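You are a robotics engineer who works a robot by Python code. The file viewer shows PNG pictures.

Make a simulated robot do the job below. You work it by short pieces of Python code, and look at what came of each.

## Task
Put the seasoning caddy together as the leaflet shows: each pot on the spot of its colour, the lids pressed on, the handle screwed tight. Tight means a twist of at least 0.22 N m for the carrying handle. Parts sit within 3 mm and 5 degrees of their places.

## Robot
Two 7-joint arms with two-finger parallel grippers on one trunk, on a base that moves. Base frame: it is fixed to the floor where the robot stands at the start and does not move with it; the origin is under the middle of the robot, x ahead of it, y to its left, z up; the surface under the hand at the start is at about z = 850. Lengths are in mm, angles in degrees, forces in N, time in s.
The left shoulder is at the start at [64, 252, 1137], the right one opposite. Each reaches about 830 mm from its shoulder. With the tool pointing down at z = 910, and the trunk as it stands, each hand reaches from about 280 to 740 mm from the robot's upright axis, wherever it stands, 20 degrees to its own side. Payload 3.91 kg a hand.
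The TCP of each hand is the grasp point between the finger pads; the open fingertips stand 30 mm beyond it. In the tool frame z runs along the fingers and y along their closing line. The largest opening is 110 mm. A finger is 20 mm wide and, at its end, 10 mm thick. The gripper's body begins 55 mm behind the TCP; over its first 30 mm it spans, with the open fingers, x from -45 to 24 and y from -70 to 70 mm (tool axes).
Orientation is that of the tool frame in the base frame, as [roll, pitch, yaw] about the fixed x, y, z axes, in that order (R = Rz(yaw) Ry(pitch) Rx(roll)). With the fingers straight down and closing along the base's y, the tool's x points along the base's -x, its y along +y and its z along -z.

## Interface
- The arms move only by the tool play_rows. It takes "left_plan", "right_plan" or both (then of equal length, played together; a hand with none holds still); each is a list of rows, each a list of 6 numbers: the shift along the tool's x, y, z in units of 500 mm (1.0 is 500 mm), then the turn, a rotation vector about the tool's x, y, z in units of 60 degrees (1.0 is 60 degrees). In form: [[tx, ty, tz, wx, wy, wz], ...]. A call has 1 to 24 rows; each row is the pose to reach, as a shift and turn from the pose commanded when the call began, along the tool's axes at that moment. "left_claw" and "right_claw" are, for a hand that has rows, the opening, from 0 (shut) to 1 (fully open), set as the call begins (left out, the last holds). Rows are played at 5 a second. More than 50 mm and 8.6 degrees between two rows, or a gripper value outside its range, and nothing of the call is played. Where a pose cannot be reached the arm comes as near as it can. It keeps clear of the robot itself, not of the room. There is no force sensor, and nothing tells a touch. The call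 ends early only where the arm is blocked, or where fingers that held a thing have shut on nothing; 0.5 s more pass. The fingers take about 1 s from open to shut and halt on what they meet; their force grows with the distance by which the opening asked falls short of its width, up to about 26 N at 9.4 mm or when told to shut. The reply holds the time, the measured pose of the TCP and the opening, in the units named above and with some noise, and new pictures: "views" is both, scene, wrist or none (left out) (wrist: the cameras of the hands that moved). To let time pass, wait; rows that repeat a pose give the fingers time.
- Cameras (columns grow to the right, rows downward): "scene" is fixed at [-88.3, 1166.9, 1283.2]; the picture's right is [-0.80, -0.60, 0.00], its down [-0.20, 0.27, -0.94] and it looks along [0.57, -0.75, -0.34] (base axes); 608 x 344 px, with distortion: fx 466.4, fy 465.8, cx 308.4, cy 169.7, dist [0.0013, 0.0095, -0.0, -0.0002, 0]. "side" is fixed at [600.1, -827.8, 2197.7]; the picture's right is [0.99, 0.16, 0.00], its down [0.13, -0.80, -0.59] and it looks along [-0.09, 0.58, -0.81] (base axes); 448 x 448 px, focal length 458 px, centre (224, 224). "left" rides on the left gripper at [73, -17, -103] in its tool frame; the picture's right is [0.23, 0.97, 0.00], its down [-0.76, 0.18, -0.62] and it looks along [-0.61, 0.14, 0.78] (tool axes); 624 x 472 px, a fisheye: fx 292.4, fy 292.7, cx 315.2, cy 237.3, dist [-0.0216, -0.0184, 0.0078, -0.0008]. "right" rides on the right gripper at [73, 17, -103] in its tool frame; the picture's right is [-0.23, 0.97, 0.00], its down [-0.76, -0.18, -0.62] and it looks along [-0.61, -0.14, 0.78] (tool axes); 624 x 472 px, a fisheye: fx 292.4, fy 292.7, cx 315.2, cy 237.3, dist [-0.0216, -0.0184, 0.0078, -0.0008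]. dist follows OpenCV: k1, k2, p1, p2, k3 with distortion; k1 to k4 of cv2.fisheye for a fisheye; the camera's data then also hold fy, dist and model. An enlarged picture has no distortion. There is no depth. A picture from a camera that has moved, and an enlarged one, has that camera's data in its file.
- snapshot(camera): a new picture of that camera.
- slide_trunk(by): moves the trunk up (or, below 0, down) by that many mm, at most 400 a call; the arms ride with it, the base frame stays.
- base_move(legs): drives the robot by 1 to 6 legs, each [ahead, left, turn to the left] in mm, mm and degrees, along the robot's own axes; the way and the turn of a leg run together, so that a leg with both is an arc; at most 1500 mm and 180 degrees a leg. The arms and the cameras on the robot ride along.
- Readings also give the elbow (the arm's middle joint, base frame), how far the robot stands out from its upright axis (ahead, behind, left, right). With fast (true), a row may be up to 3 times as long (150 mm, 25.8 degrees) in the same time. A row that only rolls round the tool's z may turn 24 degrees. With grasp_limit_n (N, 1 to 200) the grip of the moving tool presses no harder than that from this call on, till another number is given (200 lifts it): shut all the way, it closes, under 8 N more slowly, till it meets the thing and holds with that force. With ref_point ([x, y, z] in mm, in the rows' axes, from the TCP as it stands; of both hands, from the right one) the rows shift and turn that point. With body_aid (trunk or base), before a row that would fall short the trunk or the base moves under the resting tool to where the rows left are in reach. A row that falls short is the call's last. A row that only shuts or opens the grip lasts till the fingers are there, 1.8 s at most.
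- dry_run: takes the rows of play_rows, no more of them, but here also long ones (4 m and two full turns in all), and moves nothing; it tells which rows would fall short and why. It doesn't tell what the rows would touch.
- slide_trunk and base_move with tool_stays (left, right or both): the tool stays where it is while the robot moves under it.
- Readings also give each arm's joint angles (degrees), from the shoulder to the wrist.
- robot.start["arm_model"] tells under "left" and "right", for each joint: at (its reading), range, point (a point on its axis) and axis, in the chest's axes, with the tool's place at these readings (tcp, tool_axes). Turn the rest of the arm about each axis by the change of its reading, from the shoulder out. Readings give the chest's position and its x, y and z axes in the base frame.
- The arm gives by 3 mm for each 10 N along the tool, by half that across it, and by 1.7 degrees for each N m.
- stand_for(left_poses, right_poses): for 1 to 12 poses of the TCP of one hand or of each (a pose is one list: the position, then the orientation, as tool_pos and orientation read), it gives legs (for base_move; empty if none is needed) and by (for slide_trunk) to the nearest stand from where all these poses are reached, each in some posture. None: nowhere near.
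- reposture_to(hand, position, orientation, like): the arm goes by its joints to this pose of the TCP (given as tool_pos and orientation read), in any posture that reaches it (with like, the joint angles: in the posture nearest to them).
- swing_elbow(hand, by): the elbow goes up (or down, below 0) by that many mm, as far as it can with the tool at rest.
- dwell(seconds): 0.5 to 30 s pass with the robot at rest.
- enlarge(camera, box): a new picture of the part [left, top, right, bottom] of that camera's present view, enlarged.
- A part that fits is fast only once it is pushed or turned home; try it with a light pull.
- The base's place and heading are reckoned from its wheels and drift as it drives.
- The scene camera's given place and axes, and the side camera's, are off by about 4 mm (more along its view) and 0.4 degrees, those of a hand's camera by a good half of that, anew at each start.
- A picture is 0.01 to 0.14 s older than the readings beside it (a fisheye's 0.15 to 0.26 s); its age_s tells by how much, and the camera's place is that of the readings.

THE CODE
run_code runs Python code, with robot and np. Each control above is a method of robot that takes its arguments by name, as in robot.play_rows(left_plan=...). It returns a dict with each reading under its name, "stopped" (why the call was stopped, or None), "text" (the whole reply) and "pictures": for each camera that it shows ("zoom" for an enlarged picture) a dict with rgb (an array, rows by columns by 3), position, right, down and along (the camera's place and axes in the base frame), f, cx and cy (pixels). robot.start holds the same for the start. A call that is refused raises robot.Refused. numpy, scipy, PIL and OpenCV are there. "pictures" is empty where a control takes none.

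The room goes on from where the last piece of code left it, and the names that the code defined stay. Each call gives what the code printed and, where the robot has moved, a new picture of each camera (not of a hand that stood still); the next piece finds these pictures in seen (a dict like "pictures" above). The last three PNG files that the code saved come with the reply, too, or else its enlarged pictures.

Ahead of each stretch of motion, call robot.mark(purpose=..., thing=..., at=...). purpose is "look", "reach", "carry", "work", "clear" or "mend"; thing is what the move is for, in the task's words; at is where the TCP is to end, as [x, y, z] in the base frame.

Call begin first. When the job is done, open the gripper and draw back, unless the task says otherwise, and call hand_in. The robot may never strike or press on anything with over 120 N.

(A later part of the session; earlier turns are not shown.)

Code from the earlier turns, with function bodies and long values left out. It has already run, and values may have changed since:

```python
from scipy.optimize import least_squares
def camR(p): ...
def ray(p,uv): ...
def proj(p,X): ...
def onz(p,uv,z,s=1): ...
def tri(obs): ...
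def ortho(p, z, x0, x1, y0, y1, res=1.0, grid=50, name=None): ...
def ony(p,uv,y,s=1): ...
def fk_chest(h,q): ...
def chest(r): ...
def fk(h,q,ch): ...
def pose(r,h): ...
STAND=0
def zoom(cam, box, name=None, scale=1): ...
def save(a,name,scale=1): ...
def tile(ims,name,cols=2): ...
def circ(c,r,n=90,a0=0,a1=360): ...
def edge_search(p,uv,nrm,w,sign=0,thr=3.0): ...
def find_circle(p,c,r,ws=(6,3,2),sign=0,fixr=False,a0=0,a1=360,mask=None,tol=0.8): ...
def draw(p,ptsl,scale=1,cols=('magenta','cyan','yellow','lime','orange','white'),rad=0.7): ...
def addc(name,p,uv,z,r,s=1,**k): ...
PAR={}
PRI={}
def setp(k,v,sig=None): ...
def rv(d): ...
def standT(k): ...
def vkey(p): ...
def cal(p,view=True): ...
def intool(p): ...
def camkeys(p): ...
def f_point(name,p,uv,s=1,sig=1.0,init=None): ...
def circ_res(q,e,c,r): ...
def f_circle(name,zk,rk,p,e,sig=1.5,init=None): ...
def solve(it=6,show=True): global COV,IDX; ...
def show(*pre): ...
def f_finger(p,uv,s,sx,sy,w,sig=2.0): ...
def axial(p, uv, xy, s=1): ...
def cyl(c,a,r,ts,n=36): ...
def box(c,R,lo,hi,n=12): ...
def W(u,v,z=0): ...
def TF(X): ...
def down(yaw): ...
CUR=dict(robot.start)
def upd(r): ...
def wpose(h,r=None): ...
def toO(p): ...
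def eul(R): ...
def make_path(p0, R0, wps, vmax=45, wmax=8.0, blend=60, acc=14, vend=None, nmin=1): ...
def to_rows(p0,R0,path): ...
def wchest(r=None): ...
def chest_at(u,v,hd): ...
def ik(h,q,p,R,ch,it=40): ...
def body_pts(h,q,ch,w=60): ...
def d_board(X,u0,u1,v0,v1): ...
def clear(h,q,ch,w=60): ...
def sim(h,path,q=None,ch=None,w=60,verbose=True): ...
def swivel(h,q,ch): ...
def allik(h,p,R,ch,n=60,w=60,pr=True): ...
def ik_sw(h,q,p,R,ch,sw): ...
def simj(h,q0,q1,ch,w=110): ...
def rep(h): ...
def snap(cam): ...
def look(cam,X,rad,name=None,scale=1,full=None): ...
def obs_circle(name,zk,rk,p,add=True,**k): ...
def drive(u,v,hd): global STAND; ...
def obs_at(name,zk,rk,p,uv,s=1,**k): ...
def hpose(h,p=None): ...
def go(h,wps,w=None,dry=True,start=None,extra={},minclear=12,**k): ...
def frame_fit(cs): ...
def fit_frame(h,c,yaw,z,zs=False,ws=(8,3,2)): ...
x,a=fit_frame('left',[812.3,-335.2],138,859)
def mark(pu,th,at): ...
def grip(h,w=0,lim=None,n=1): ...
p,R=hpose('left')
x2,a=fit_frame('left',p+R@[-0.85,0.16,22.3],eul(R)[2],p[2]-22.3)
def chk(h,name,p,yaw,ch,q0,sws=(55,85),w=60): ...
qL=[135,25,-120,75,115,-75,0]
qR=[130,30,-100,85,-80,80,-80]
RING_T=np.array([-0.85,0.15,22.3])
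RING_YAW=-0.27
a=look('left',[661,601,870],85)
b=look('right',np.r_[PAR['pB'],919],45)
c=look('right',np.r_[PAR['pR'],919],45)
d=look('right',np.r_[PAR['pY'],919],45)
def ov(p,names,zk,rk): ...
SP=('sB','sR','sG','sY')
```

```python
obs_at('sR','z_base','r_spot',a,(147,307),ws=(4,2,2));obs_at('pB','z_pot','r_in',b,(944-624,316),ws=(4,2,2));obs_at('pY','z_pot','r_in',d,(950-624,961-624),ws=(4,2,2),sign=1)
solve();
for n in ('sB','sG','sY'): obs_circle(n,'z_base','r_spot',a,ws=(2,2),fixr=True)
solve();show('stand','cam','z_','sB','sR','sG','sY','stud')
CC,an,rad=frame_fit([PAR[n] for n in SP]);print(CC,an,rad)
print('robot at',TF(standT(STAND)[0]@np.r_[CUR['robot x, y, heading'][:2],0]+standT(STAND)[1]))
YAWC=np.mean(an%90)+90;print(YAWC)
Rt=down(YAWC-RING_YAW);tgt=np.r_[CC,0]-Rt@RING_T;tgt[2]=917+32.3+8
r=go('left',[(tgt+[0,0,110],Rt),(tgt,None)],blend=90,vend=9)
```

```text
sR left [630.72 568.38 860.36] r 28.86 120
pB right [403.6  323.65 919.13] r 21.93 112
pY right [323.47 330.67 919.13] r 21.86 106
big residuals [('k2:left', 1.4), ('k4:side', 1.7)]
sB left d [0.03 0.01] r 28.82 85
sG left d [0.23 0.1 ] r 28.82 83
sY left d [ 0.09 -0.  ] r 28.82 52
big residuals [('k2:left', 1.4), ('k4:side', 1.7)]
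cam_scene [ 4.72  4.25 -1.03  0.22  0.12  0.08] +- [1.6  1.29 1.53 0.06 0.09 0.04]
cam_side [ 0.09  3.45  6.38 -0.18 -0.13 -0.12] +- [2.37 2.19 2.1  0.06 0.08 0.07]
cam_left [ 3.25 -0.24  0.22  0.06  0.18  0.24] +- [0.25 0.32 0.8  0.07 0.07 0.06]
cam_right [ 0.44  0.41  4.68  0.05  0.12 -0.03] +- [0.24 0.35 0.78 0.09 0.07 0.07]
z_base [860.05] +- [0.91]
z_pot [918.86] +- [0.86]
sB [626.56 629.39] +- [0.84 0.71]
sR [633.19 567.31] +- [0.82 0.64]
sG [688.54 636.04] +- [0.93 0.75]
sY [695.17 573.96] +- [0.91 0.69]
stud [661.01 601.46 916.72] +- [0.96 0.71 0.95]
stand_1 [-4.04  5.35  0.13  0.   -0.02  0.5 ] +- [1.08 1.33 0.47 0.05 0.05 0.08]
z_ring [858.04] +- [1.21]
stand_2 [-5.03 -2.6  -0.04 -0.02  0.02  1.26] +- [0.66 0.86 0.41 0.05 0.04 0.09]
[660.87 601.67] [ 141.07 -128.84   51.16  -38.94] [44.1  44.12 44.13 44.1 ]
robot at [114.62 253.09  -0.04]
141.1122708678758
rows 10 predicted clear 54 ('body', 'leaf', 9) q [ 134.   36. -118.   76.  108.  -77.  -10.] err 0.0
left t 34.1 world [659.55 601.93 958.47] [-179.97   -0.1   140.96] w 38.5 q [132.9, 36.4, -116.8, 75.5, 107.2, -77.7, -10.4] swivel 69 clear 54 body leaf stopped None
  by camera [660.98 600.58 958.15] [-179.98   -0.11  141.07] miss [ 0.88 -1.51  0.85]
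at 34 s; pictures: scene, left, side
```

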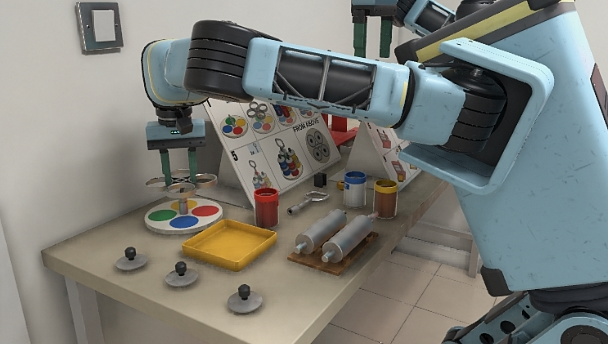

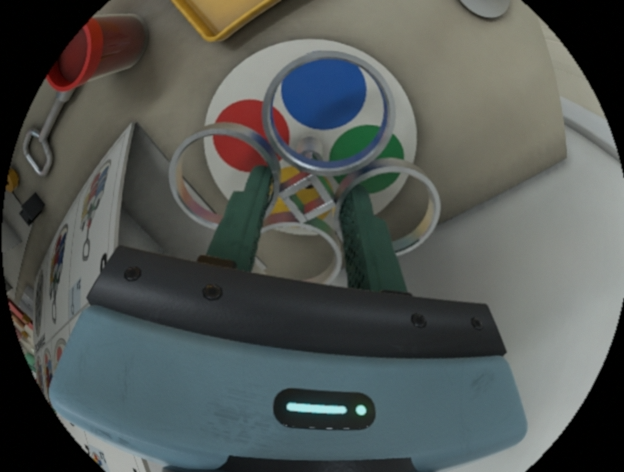

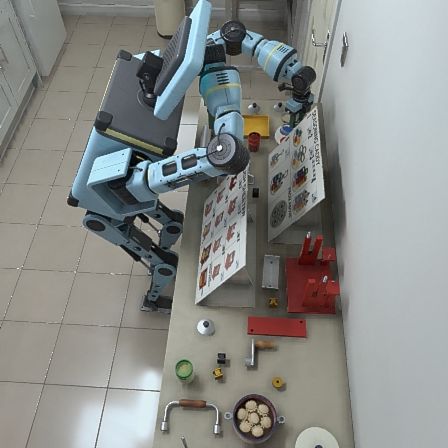

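```python
def four(x,r,n=50): return [circ([x[0]+44.12*np.cos(np.radians(x[3]+k)),x[1]+44.12*np.sin(np.radians(x[3]+k)),x[2]],r,n) for k in (0,-90,90,180)]
def fit4(p,x0,r,sign=0,ws=(8,3,2),fixz=False,use=(0,1,2,3)):
    q=cal(p,False);cen=lambda x:[c.mean(0) for c in four(x,r)];es=[]
    for i,g in enumerate(cen(x0)): es.append(find_circle(q,g,r,sign=sign,ws=ws,fixr=True,tol=1.0)[2] if i in use else np.zeros((0,2)))
    def f(x):
        if fixz: x=np.r_[x[:2],x0[2],x[3]]
        return np.concatenate([circ_res(q,e,c,r) for e,c in zip(es,cen(x)) if len(e)>1])
    s=least_squares(f,x0,loss='soft_l1',f_scale=0.5);s=least_squares(f,s.x,loss='cauchy',f_scale=0.3)
    print(p['cam'],'fit',s.x,[len(e) for e in es],'med %.2f'%np.median(np.abs(s.fun)));return s.x
a=look('left',np.r_[CC,868],80);s=look('scene',np.r_[CC,895],100)
xb=fit4(a,np.r_[CC,860.05,YAWC],28.82,use=(0,1,2));xb2=fit4(a,np.r_[CC,860.05,YAWC],28.82,use=(0,1,2),fixz=True)
p,R=hpose('left',a);xr=np.r_[p+R@RING_T,eul(R)[2]+RING_YAW];print('ring by hand',xr)
xs=fit4(s,np.r_[CC,860.05,YAWC],28.82,fixz=True,ws=(3,2))
draw(a,[proj(cal(a),np.vstack(four(xb,28.82))),proj(cal(a),np.vstack(four(xr,29.55))),proj(cal(a),circ(np.r_[xb[:2],887],9,20))],2).save('a.png')
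draw(s,[proj(cal(s),np.vstack(four(xs,28.82))),proj(cal(s),np.vstack(four(xr,29.55)))],2).save('b.png')
```

```text
left fit [662.67 600.   860.71 141.05] [83, 82, 86, 0] med 0.09
left fit [662.85 599.87 859.74 141.  ] [83, 82, 86, 0] med 0.29
ring by hand [661.7  600.18 935.85 140.8 ]
scene fit [ 660.66  601.8  -388.24  141.17] [86, 120, 120, 98] med 0.11
at 34 s; pictures: a.png, b.png
```

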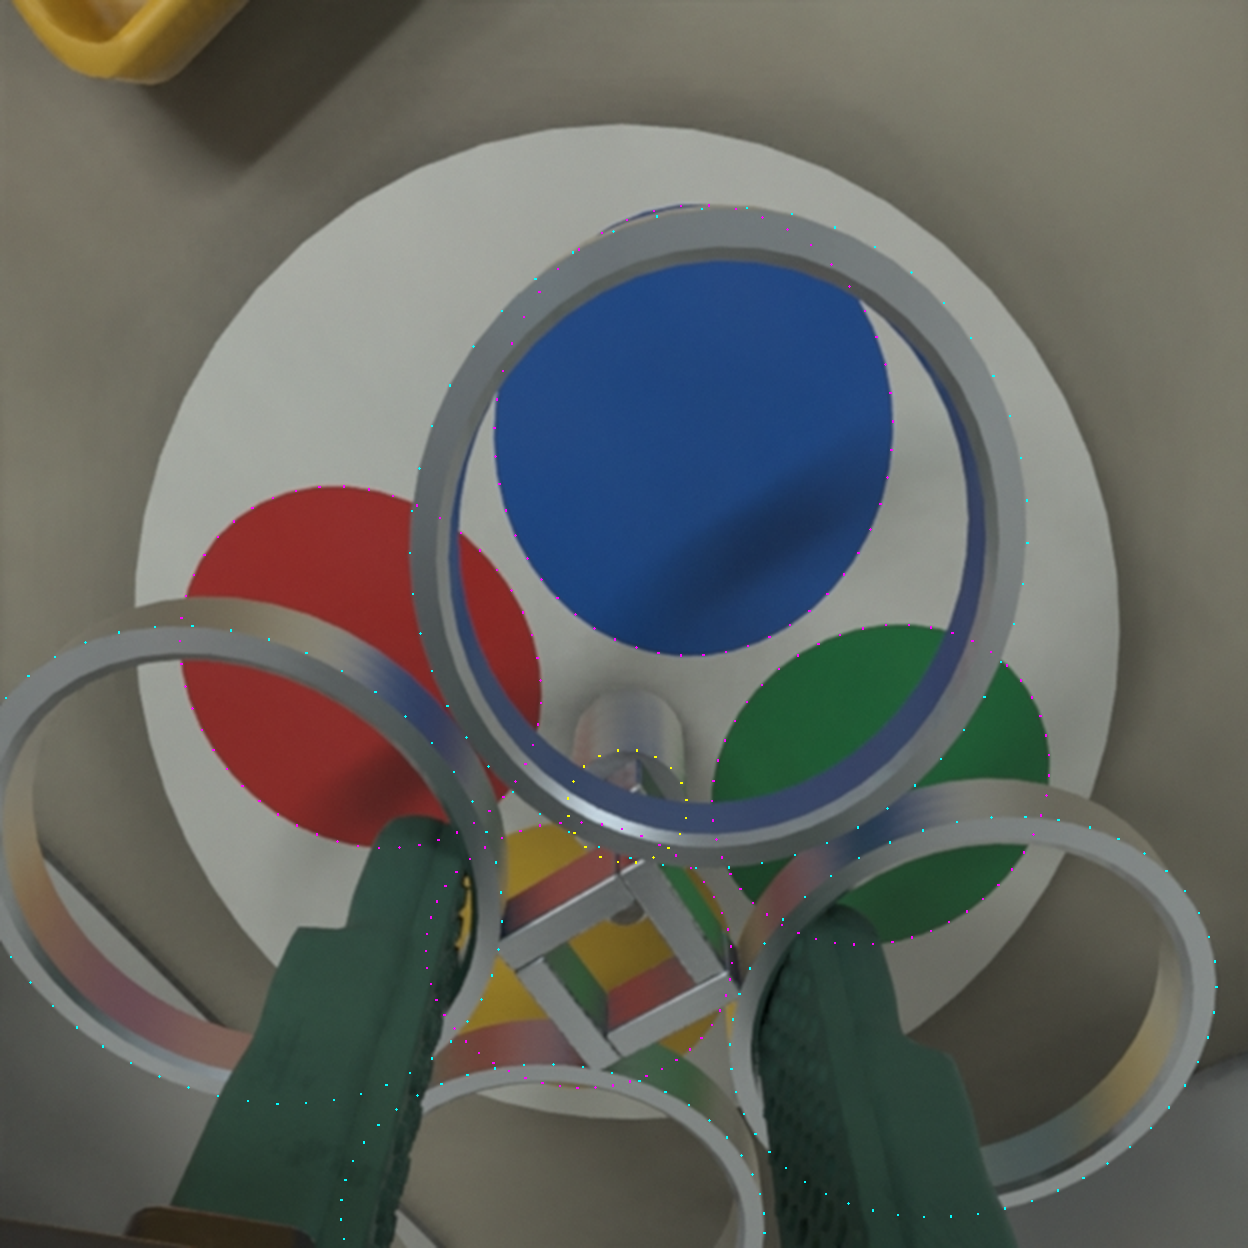

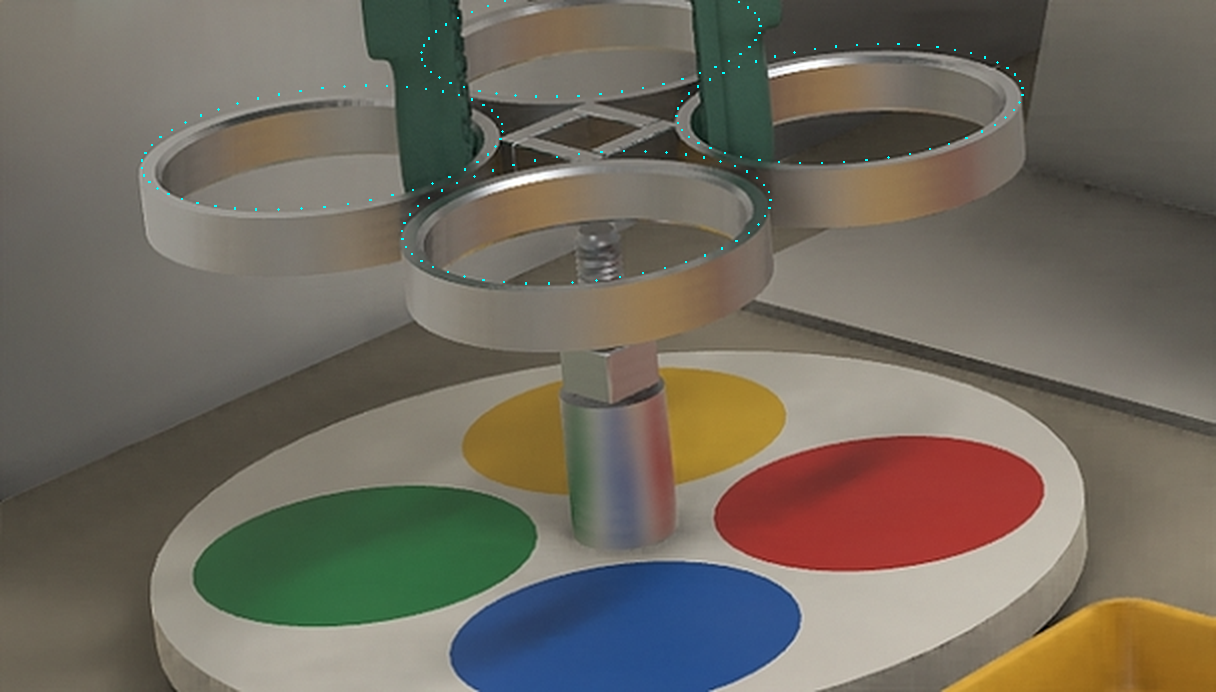

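```python
for k in PRI:
    if k.startswith('view'): PRI[k]=(np.zeros(6),np.array([1,1,1,.1,.1,.1]))
def camkeys(p):
    ks=['cam_'+p['cam']]
    if p['cam'] in('left','right'):
        k=vkey(p)
        if k not in PAR: setp(k,np.zeros(6),[1,1,1,.1,.1,.1])
        ks.append(k)
        if p['stand']: ks.append('stand_%d'%p['stand'])
    return ks
for n in ('sB','sG','sR'): obs_circle(n,'z_base','r_spot',a,ws=(10,3,2),fixr=True)
p,R=hpose('left',a)
r=go('left',[(p+[0.97,-0.2,-26.5],down(eul(R)[2]+0.25))],acc=8)
p,R=hpose('left');a=look('left',np.r_[CC,875],75);s=look('scene',np.r_[CC,885],100)
xb=fit4(a,np.r_[CC,860.05,YAWC],28.82,use=(0,1,2),ws=(12,3,2))
xr=np.r_[p+R@RING_T,eul(R)[2]+RING_YAW];print('ring by hand',xr,'need',xb-xr)
xw=np.r_[660.66,601.8,860.05,141.17]+xr-xb
draw(a,[proj(cal(a,False),np.vstack(four(xb,28.82))),proj(cal(a,False),np.vstack(four(xr,29.55))),proj(cal(a,False),circ(np.r_[xb[:2],xb[2]+56.7],2.7,12))],2).save('a.png')
draw(s,[proj(cal(s),np.vstack(four(xw,29.55)))],2).save('b.png')
```

```text
sB left d [ 2.   -1.73] r 28.83 83
sG left d [ 2.09 -1.69] r 28.83 82
sR left d [ 1.78 -1.83] r 28.83 86
rows 4 predicted clear 52 ('body', 'leaf', 3) q [ 130.   36. -117.   75.  106.  -75.  -10.] err 0.0
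left t 35.1 world [661.92 602.58 931.67] [-179.97   -0.1   141.36] w 38.5 q [130.4, 35.9, -118.2, 75.1, 106.6, -74.5, -9.9] swivel 67 clear 54 body leaf stopped None
  by camera [661.45 601.39 931.21] [179.89  -0.25 141.47] miss [-0.51  1.01 -0.44]
left fit [661.84 600.9  858.98 140.95] [90, 81, 70, 0] med 0.18
ring by hand [662.16 601.07 908.9  141.2 ] need [ -0.32  -0.17 -49.93  -0.26]
at 35 s; pictures: scene, left, side, a.png, b.png
```

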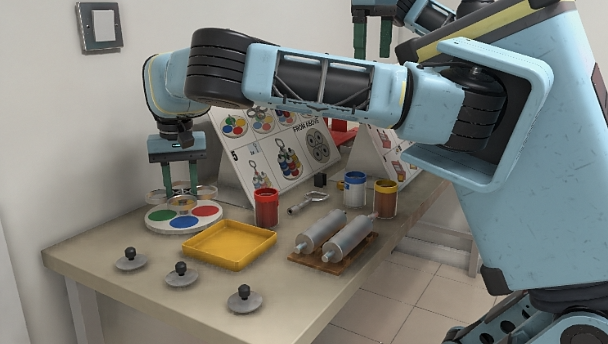

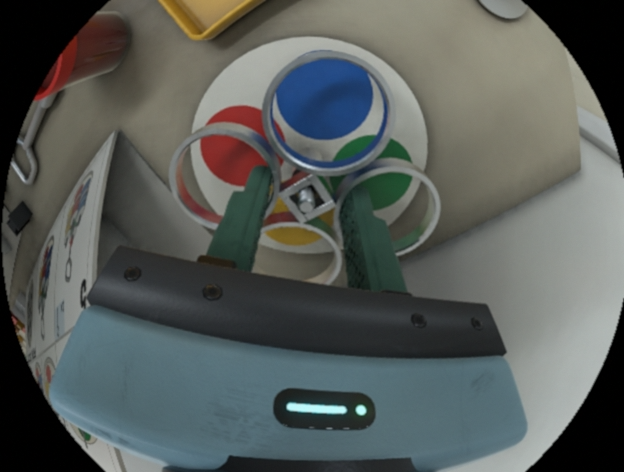

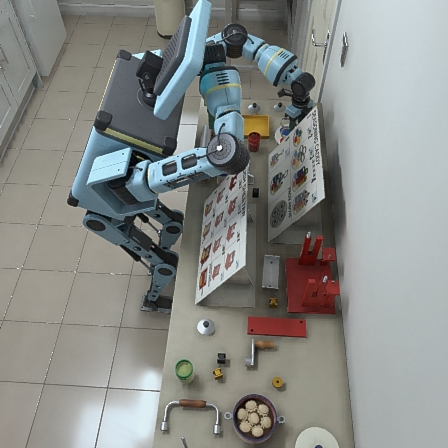

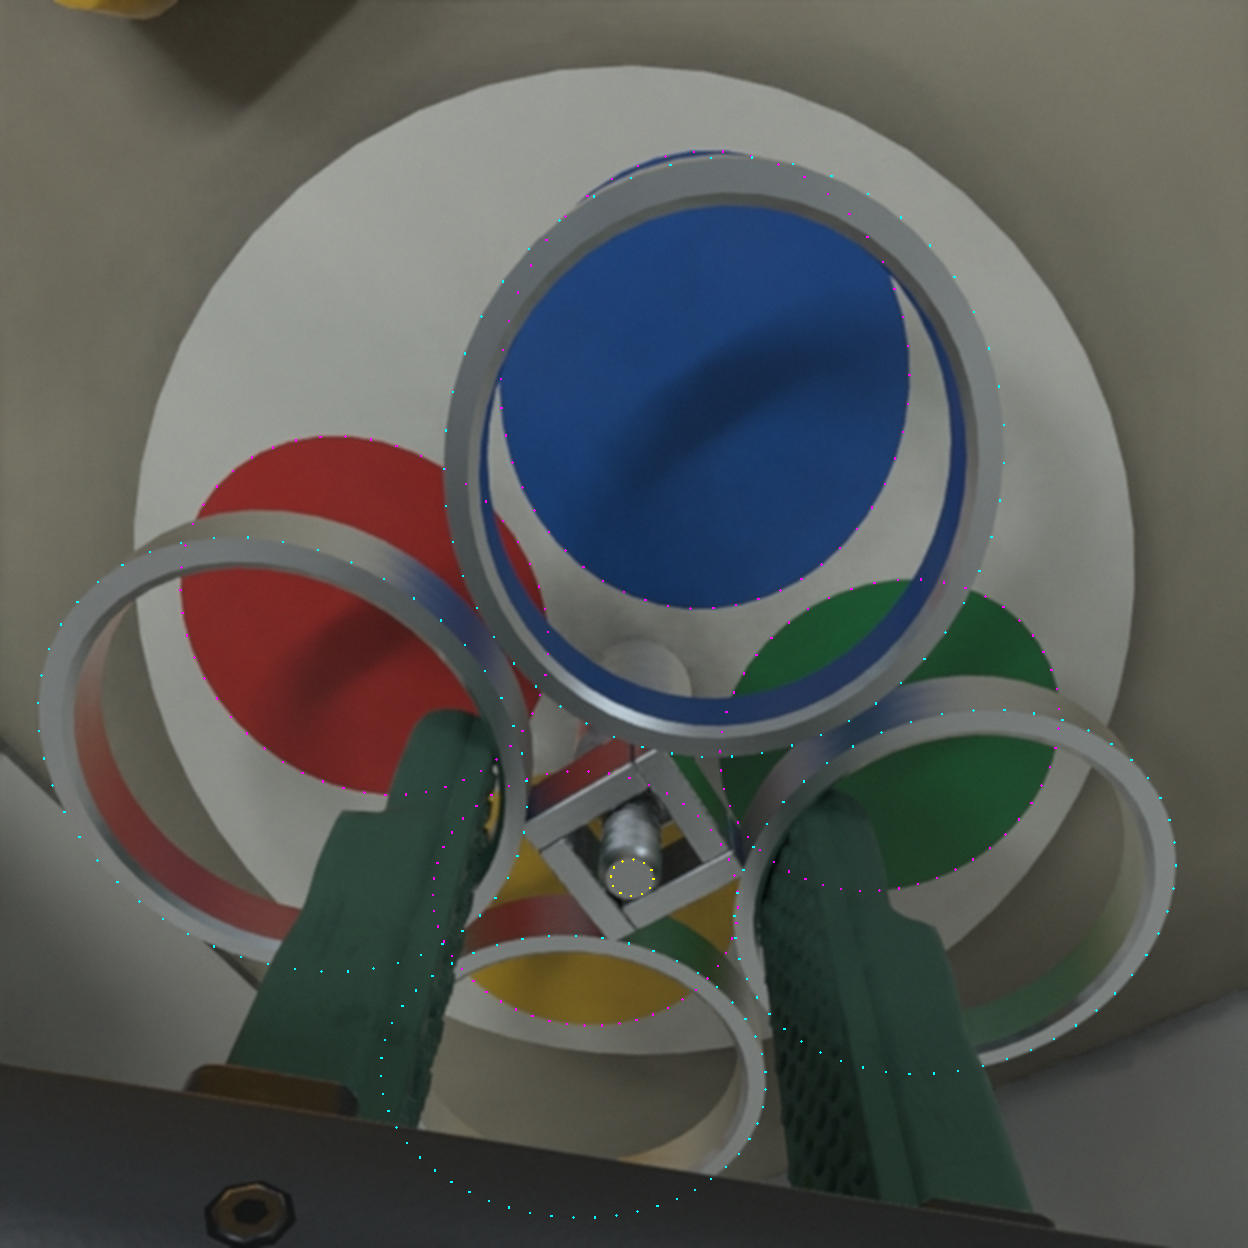

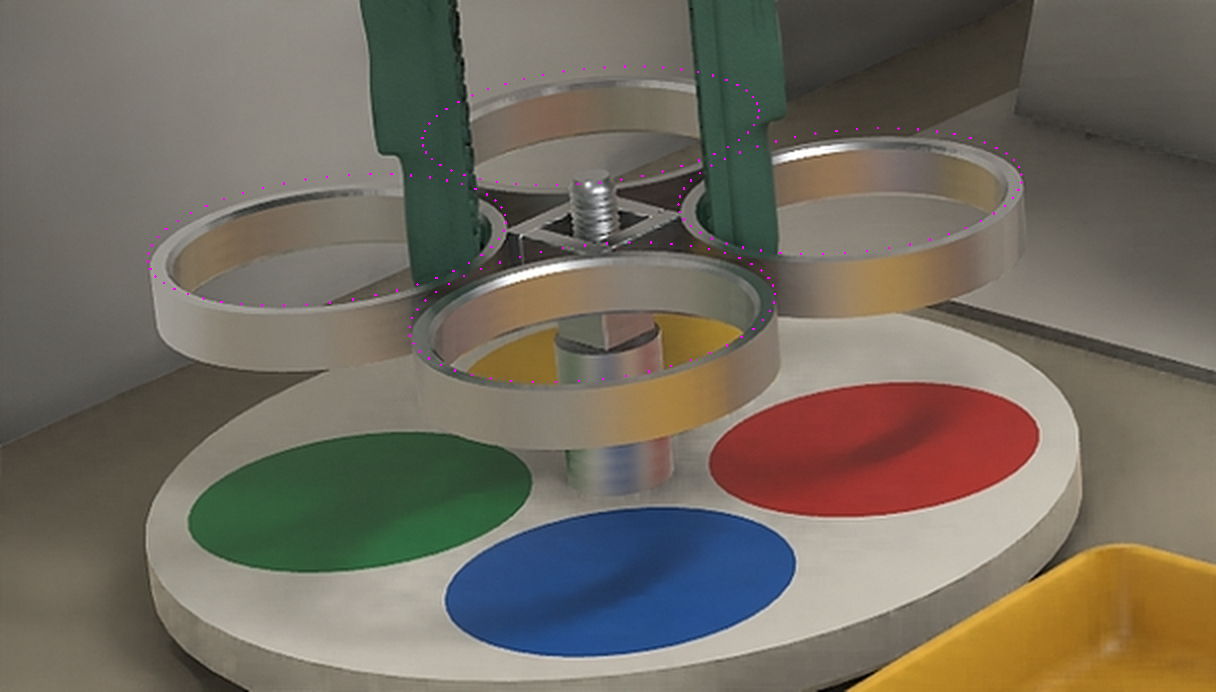

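```python
for rad in (70,78,86,95):
    a=look('left',np.r_[CC,875],rad);print(rad,a['f'],a['cx'],a['cy'],a['position'])
    xb=fit4(a,xb,28.82,use=(0,1,2),ws=(4,2))
s=look('scene',np.r_[CC,885],100)
xs=fit4(s,np.r_[CC,908.5,YAWC],29.55,fixz=True,ws=(3,2),sign=-1)
xs2=fit4(s,np.r_[CC,860.05,YAWC],28.82,fixz=True,ws=(3,2))
h=look('left',xr[:3],22,'a.png',2)
print(proj(cal(h,False),xr[:3])*2, proj(cal(h,False),xb[:3]+[0,0,56.7])*2)
```

```text
70 614.5 332.4 505.8 [ 607.   624.5 1034.8]
left fit [661.83 600.9  859.04 140.96] [92, 80, 82, 0] med 0.18
78 522.7 331.3 490.8 [ 607.   624.5 1034.8]
left fit [661.86 600.89 859.01 140.96] [95, 78, 85, 0] med 0.14
86 444.5 330.7 479.7 [ 607.   624.5 1034.8]
left fit [661.86 600.88 858.93 140.96] [98, 83, 86, 0] med 0.14
95 369.3 330.3 471.1 [ 607.   624.5 1034.8]
left fit [661.95 600.88 858.86 140.96] [97, 83, 89, 0] med 0.14
scene fit [660.61 602.1  908.   141.43] [43, 97, 86, 28] med 0.15
scene fit [660.83 601.53 860.01 141.14] [120, 118, 120, 49] med 0.16
[[629.14 646.17]] [[620.89 726.92]]
at 35 s; pictures: a.png
```

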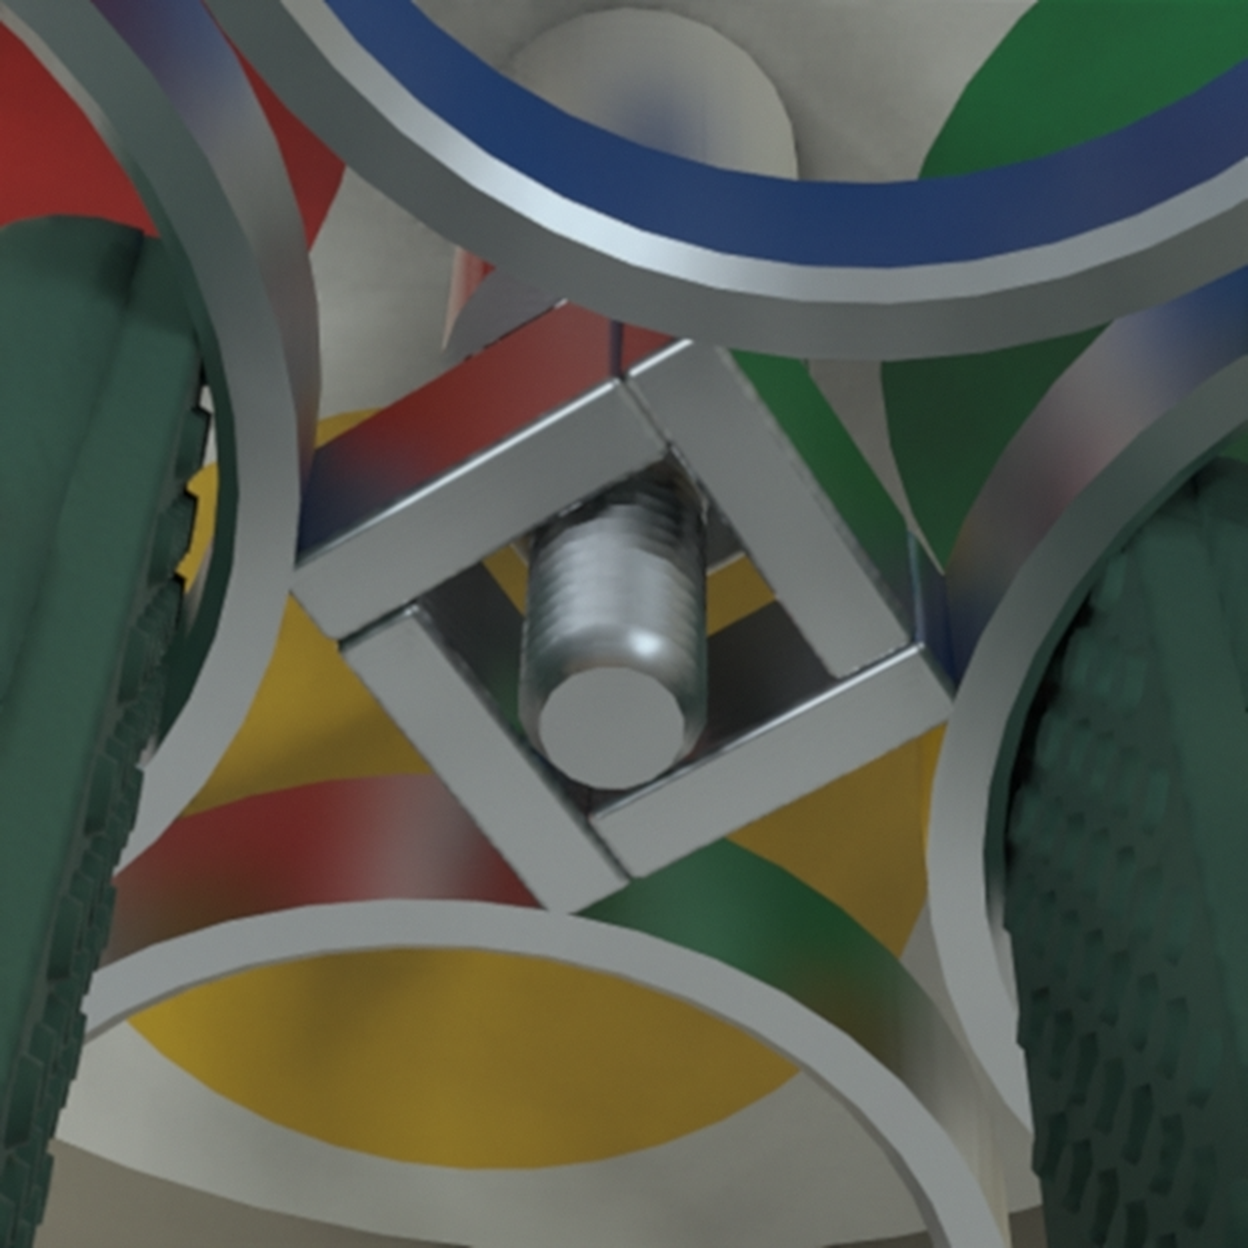

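```python
uvs=proj(cal(s),[660.61,602.1,908.5])[0]
A1=tri([(cal(s),uvs,1),(cal(h,False),(629.3,643),2)])
st=np.r_[660.83,601.53,916.7];print(proj(cal(s),st)*2)
A2=tri([(cal(s),proj(cal(s),st)[0],1),(cal(h,False),(611.5,728),2)])
print(A1,A2,'need',A2[0]-A1[0],R.T@(A2[0]-A1[0]))
I=draw(s,[proj(cal(s),circ(st,3,16)),proj(cal(s),np.vstack(four([660.61,602.1,908.5,141.43],29.55)))],4);I.crop((700,200,1700,1000)).save('a.png')
```

```text
[[591.71 177.  ]]
(array([662.75, 600.64, 907.38]), [0.12, 0.12]) (array([661.58, 600.78, 916.16]), [0.14, 0.14]) need [-1.16  0.15  8.78] [ 1.04 -0.59 -8.78]
at 35 s; pictures: a.png
```

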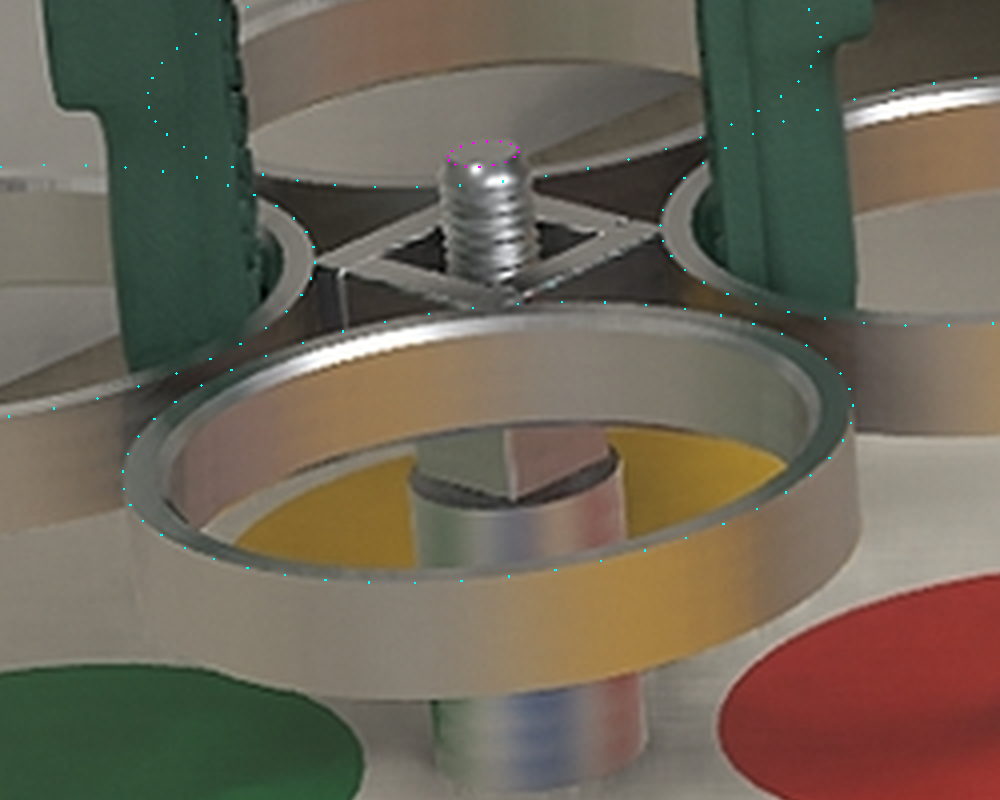

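```python
def rows(h,L,**k):
    r=upd(robot.play_rows(**{h+'_plan':[[float(v) for v in np.r_[np.array(l[:3])/500,np.array(l[3:] if len(l)>3 else [0,0,0])/60]] for l in L]},**k));rep(h)
    if r['stopped']: print(r['text'])
    return r
mark('work','ring frame onto the square post',[661,601,919.5])
r=rows('left',[(0.8,-0.5,0.2),(0.8,-0.5,1.5),(0.8,-0.5,4),(0.8,-0.5,7.5),(0.8,-0.5,10.5),(0.8,-0.5,12.3)])
s=look('scene',np.r_[CC,885],100)
xs=fit4(s,np.r_[CC,896.7,YAWC],29.55,fixz=True,ws=(3,2),sign=-1)
draw(s,[proj(cal(s),np.vstack(four([660.83,601.53,896.7,141.14],29.55)))],2).save('b.png')
h=look('left',np.r_[CC,897],22,'a.png',1)
```

```text
left t 36.5 world [659.75 601.23 920.07] [-179.97   -0.2   141.36] w 38.5 q [129.2, 35.9, -118.2, 75.1, 105.9, -73.5, -9.7] swivel 67 clear 54 body leaf stopped None
scene fit [661.56 600.73 897.03 141.47] [33, 94, 83, 26] med 0.14
at 37 s; pictures: scene, left, side, b.png, a.png
```

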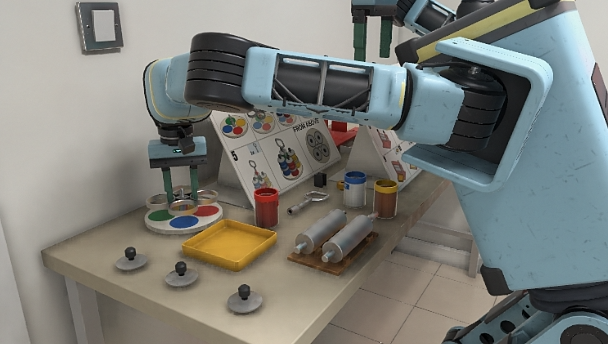

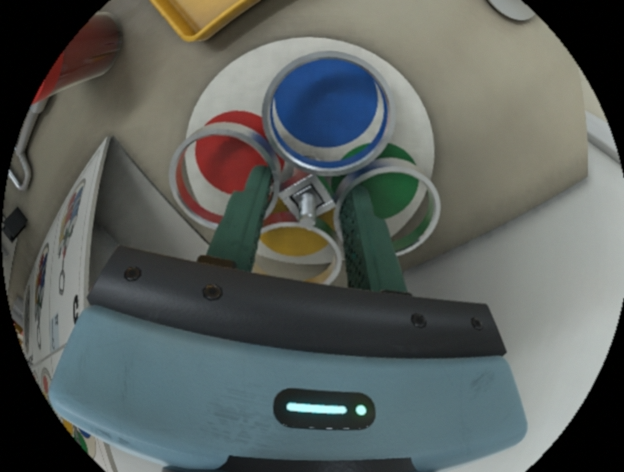

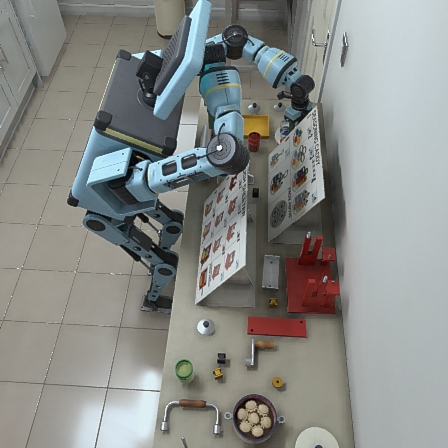

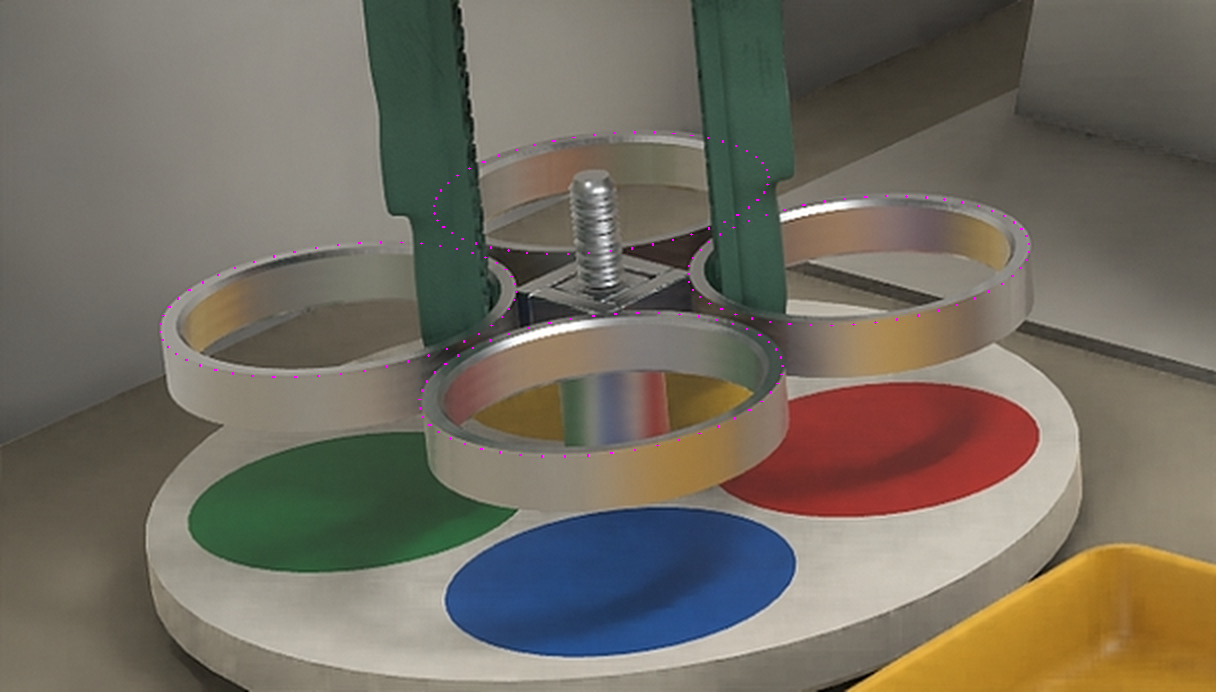

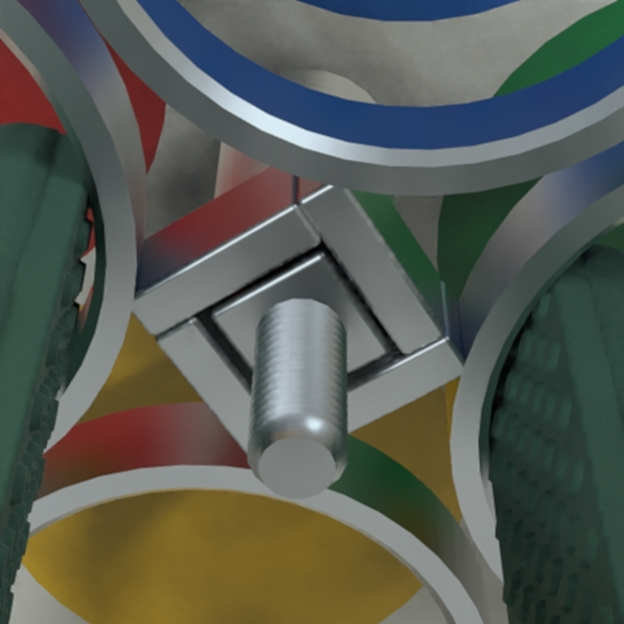

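```python
solve(show=False);show('stand_2','pR','z_pot','r_in')
p,R=wpose('left');mark('clear','ring frame of the caddy',p+[0,0,60])
grip('left',72)
PR=np.r_[PAR['pR'],919];mark('reach','red pot',PR+[0,0,8])
p,R=hpose('left')
r=go('left',[(p+[0,0,75],down(143)),(PR+[0,0,76],down(186)),(PR+[0,0,46],None)],blend=(35,28),w=80)
def fit_rim(p,c0,r=21.88,sign=0,ws=(14,4,2),name=None,mask=None):
    q=cal(p,False);c,rr,e=find_circle(q,c0,r,sign=sign,ws=ws,mask=mask)
    s=least_squares(lambda x:circ_res(q,e,x,r),c,loss='cauchy',f_scale=0.4)
    print(p['cam'],'rim at z0',c,'r %.2f'%rr,'| free z',s.x,len(e))
    if name: draw(p,[e],2).save(name)
    return c,s.x
a=look('left',PR,40);c,cf=fit_rim(a,PR,sign=1,name='a.png');p,R=hpose('left',a);print(c-p)
s=look('scene',np.r_[CC,885],100);xs=fit4(s,np.r_[CC,896.7,YAWC],29.55,fixz=True,ws=(3,2),sign=-1);save(s['rgb'],'b.png',2)
```

```text
z_pot [919.32] +- [1.05]
r_in [21.89] +- [0.05]
pR [503.14 515.15] +- [0.9  0.83]
stand_2 [-5.   -2.63 -0.06 -0.01  0.02  1.33] +- [1.12 1.32 0.45 0.05 0.05 0.1 ]
left t 37.3 world [659.88 602.76 919.93] [-179.88   -0.01  141.53] w 72.4 q [129.1, 36.1, -118.1, 75.4, 105.8, -73.1, -9.7] swivel 67 clear 54 body leaf stopped None
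rows 11 predicted clear 42 ('fing', 'leaf', 4) q [ 146.   44. -123.  119.  103.  -70.   67.] err 0.1
left t 39.8 world [502.02 517.69 964.49] [ 179.91   -0.12 -174.17] w 80.2 q [143.8, 45.6, -120.4, 118.8, 102.2, -72.6, 66.5] swivel 69 clear 85 fing leaf stopped None
  by camera [502.08 517.37 964.67] [ 179.92   -0.13 -173.97] miss [-1.06  2.22 -0.33]
left rim at z0 [501.85 514.92 919.  ] r 21.47 | free z [503.2  515.29 916.18] 120
[ -0.23  -2.44 -45.67]
scene fit [662.77 600.01 896.24 141.37] [110, 65, 114, 57] med 0.11
at 40 s; pictures: scene, left, side, a.png, b.png
```

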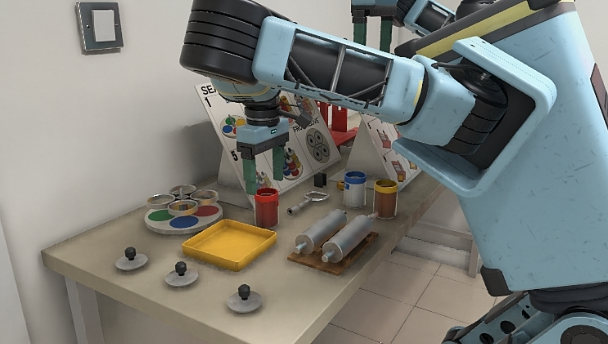

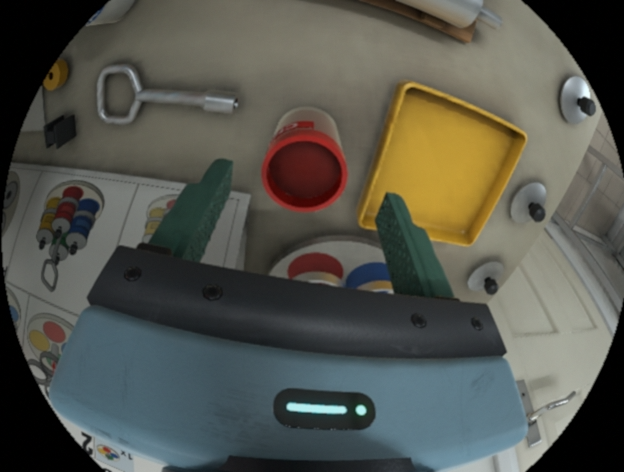

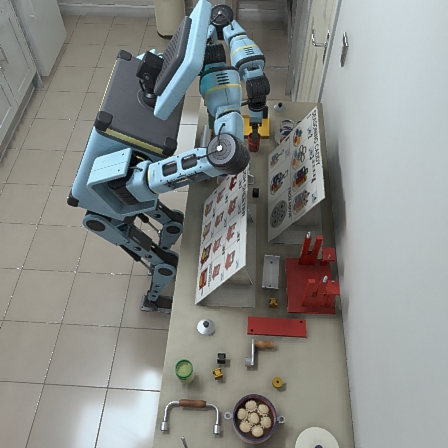

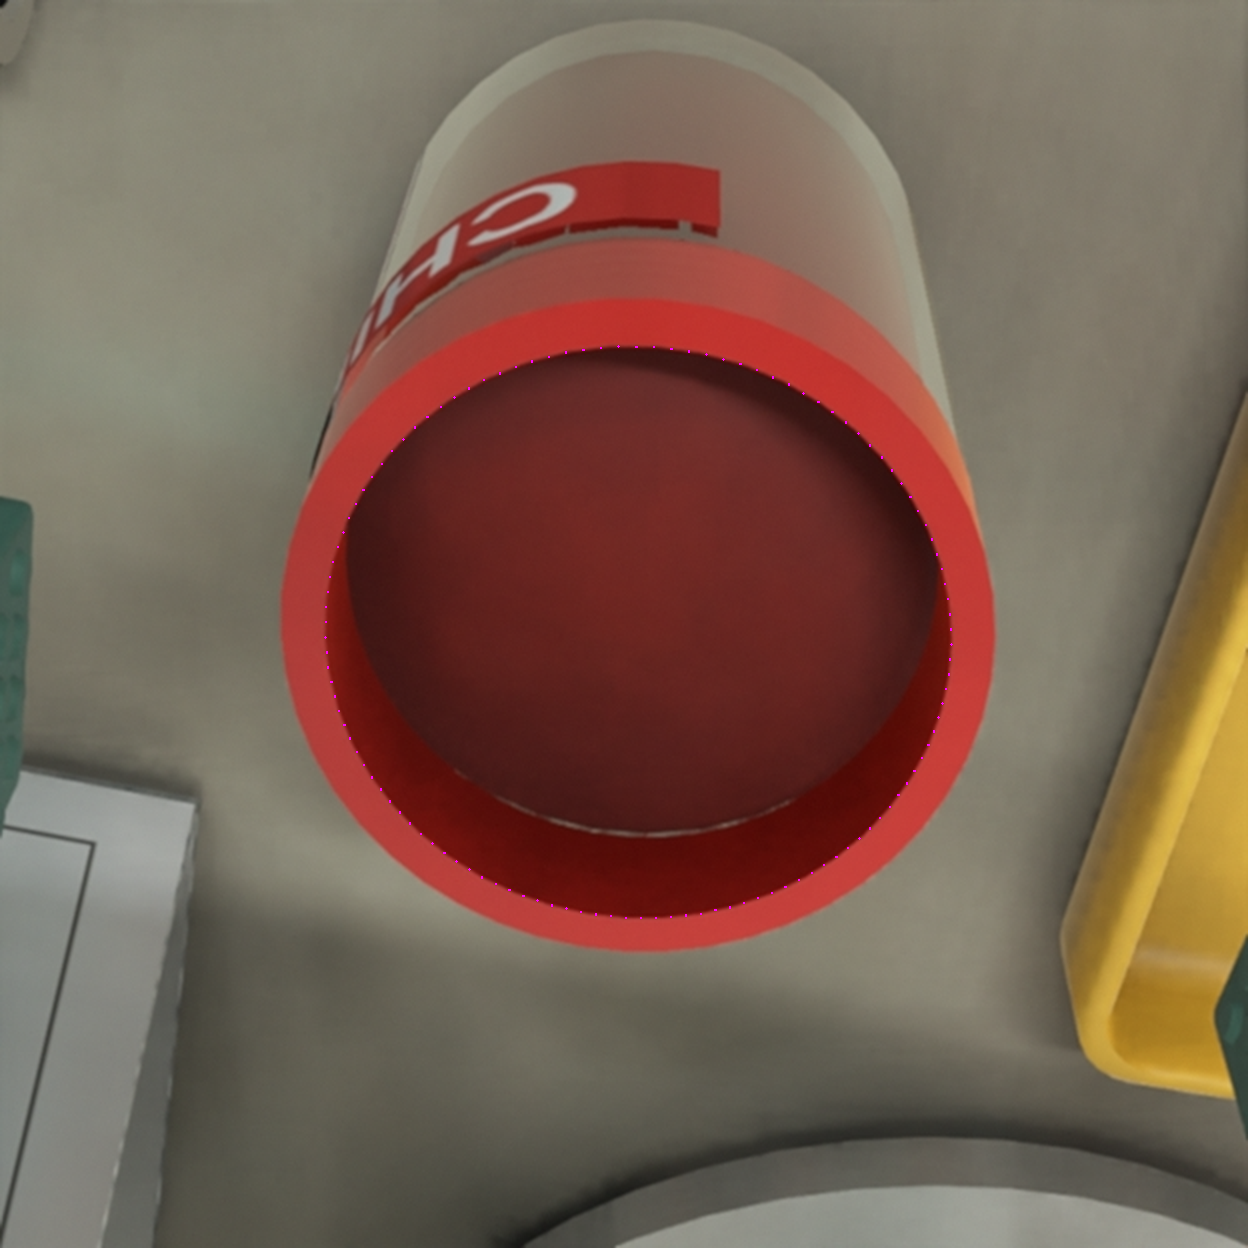

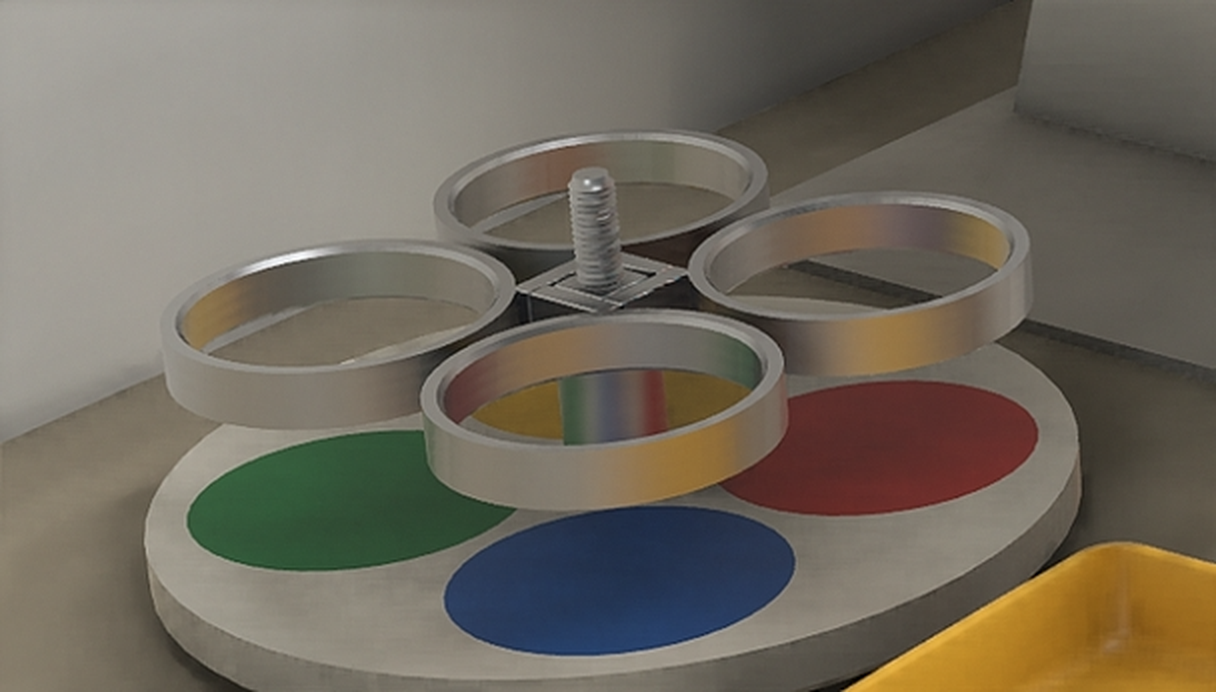

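```python
obs_circle('pR','z_pot','r_in',a,sign=1,ws=(14,4,2))
p,R=hpose('left',a)
f1=look('left',p+R@[0,-42,25],18);f2=look('left',p+R@[0,42,25],18);s=look('scene',p+R@[0,0,30],60)
def fc(w): return np.array([p+R@[x,sy*w/2,30] for x in (9.5,-9.5) for sy in (-1,1)])
tile([draw(f1,[proj(cal(f1,False),fc(80))]),draw(f2,[proj(cal(f2,False),fc(80))])],'a.png')
draw(s,[proj(cal(s),fc(80)),proj(cal(s),circ(np.r_[PAR['pR'],PAR['z_pot']],21.88,40))],2,rad=1.2).save('b.png')
kk=[look('left',PAR[k],30) for k in ('k1','k2','k3')]+[look('left',[490,455,856],30)]
tile([draw(i,[proj(cal(i,False),X)],rad=1) for i,X in zip(kk,[PAR['k1'],PAR['k2'],PAR['k3'],[489.8,455.5,856.4]])],'c.png')
```

```text
pR left d [-1.44 -0.27] r 21.42 120
at 40 s; pictures: a.png, b.png, c.png
```

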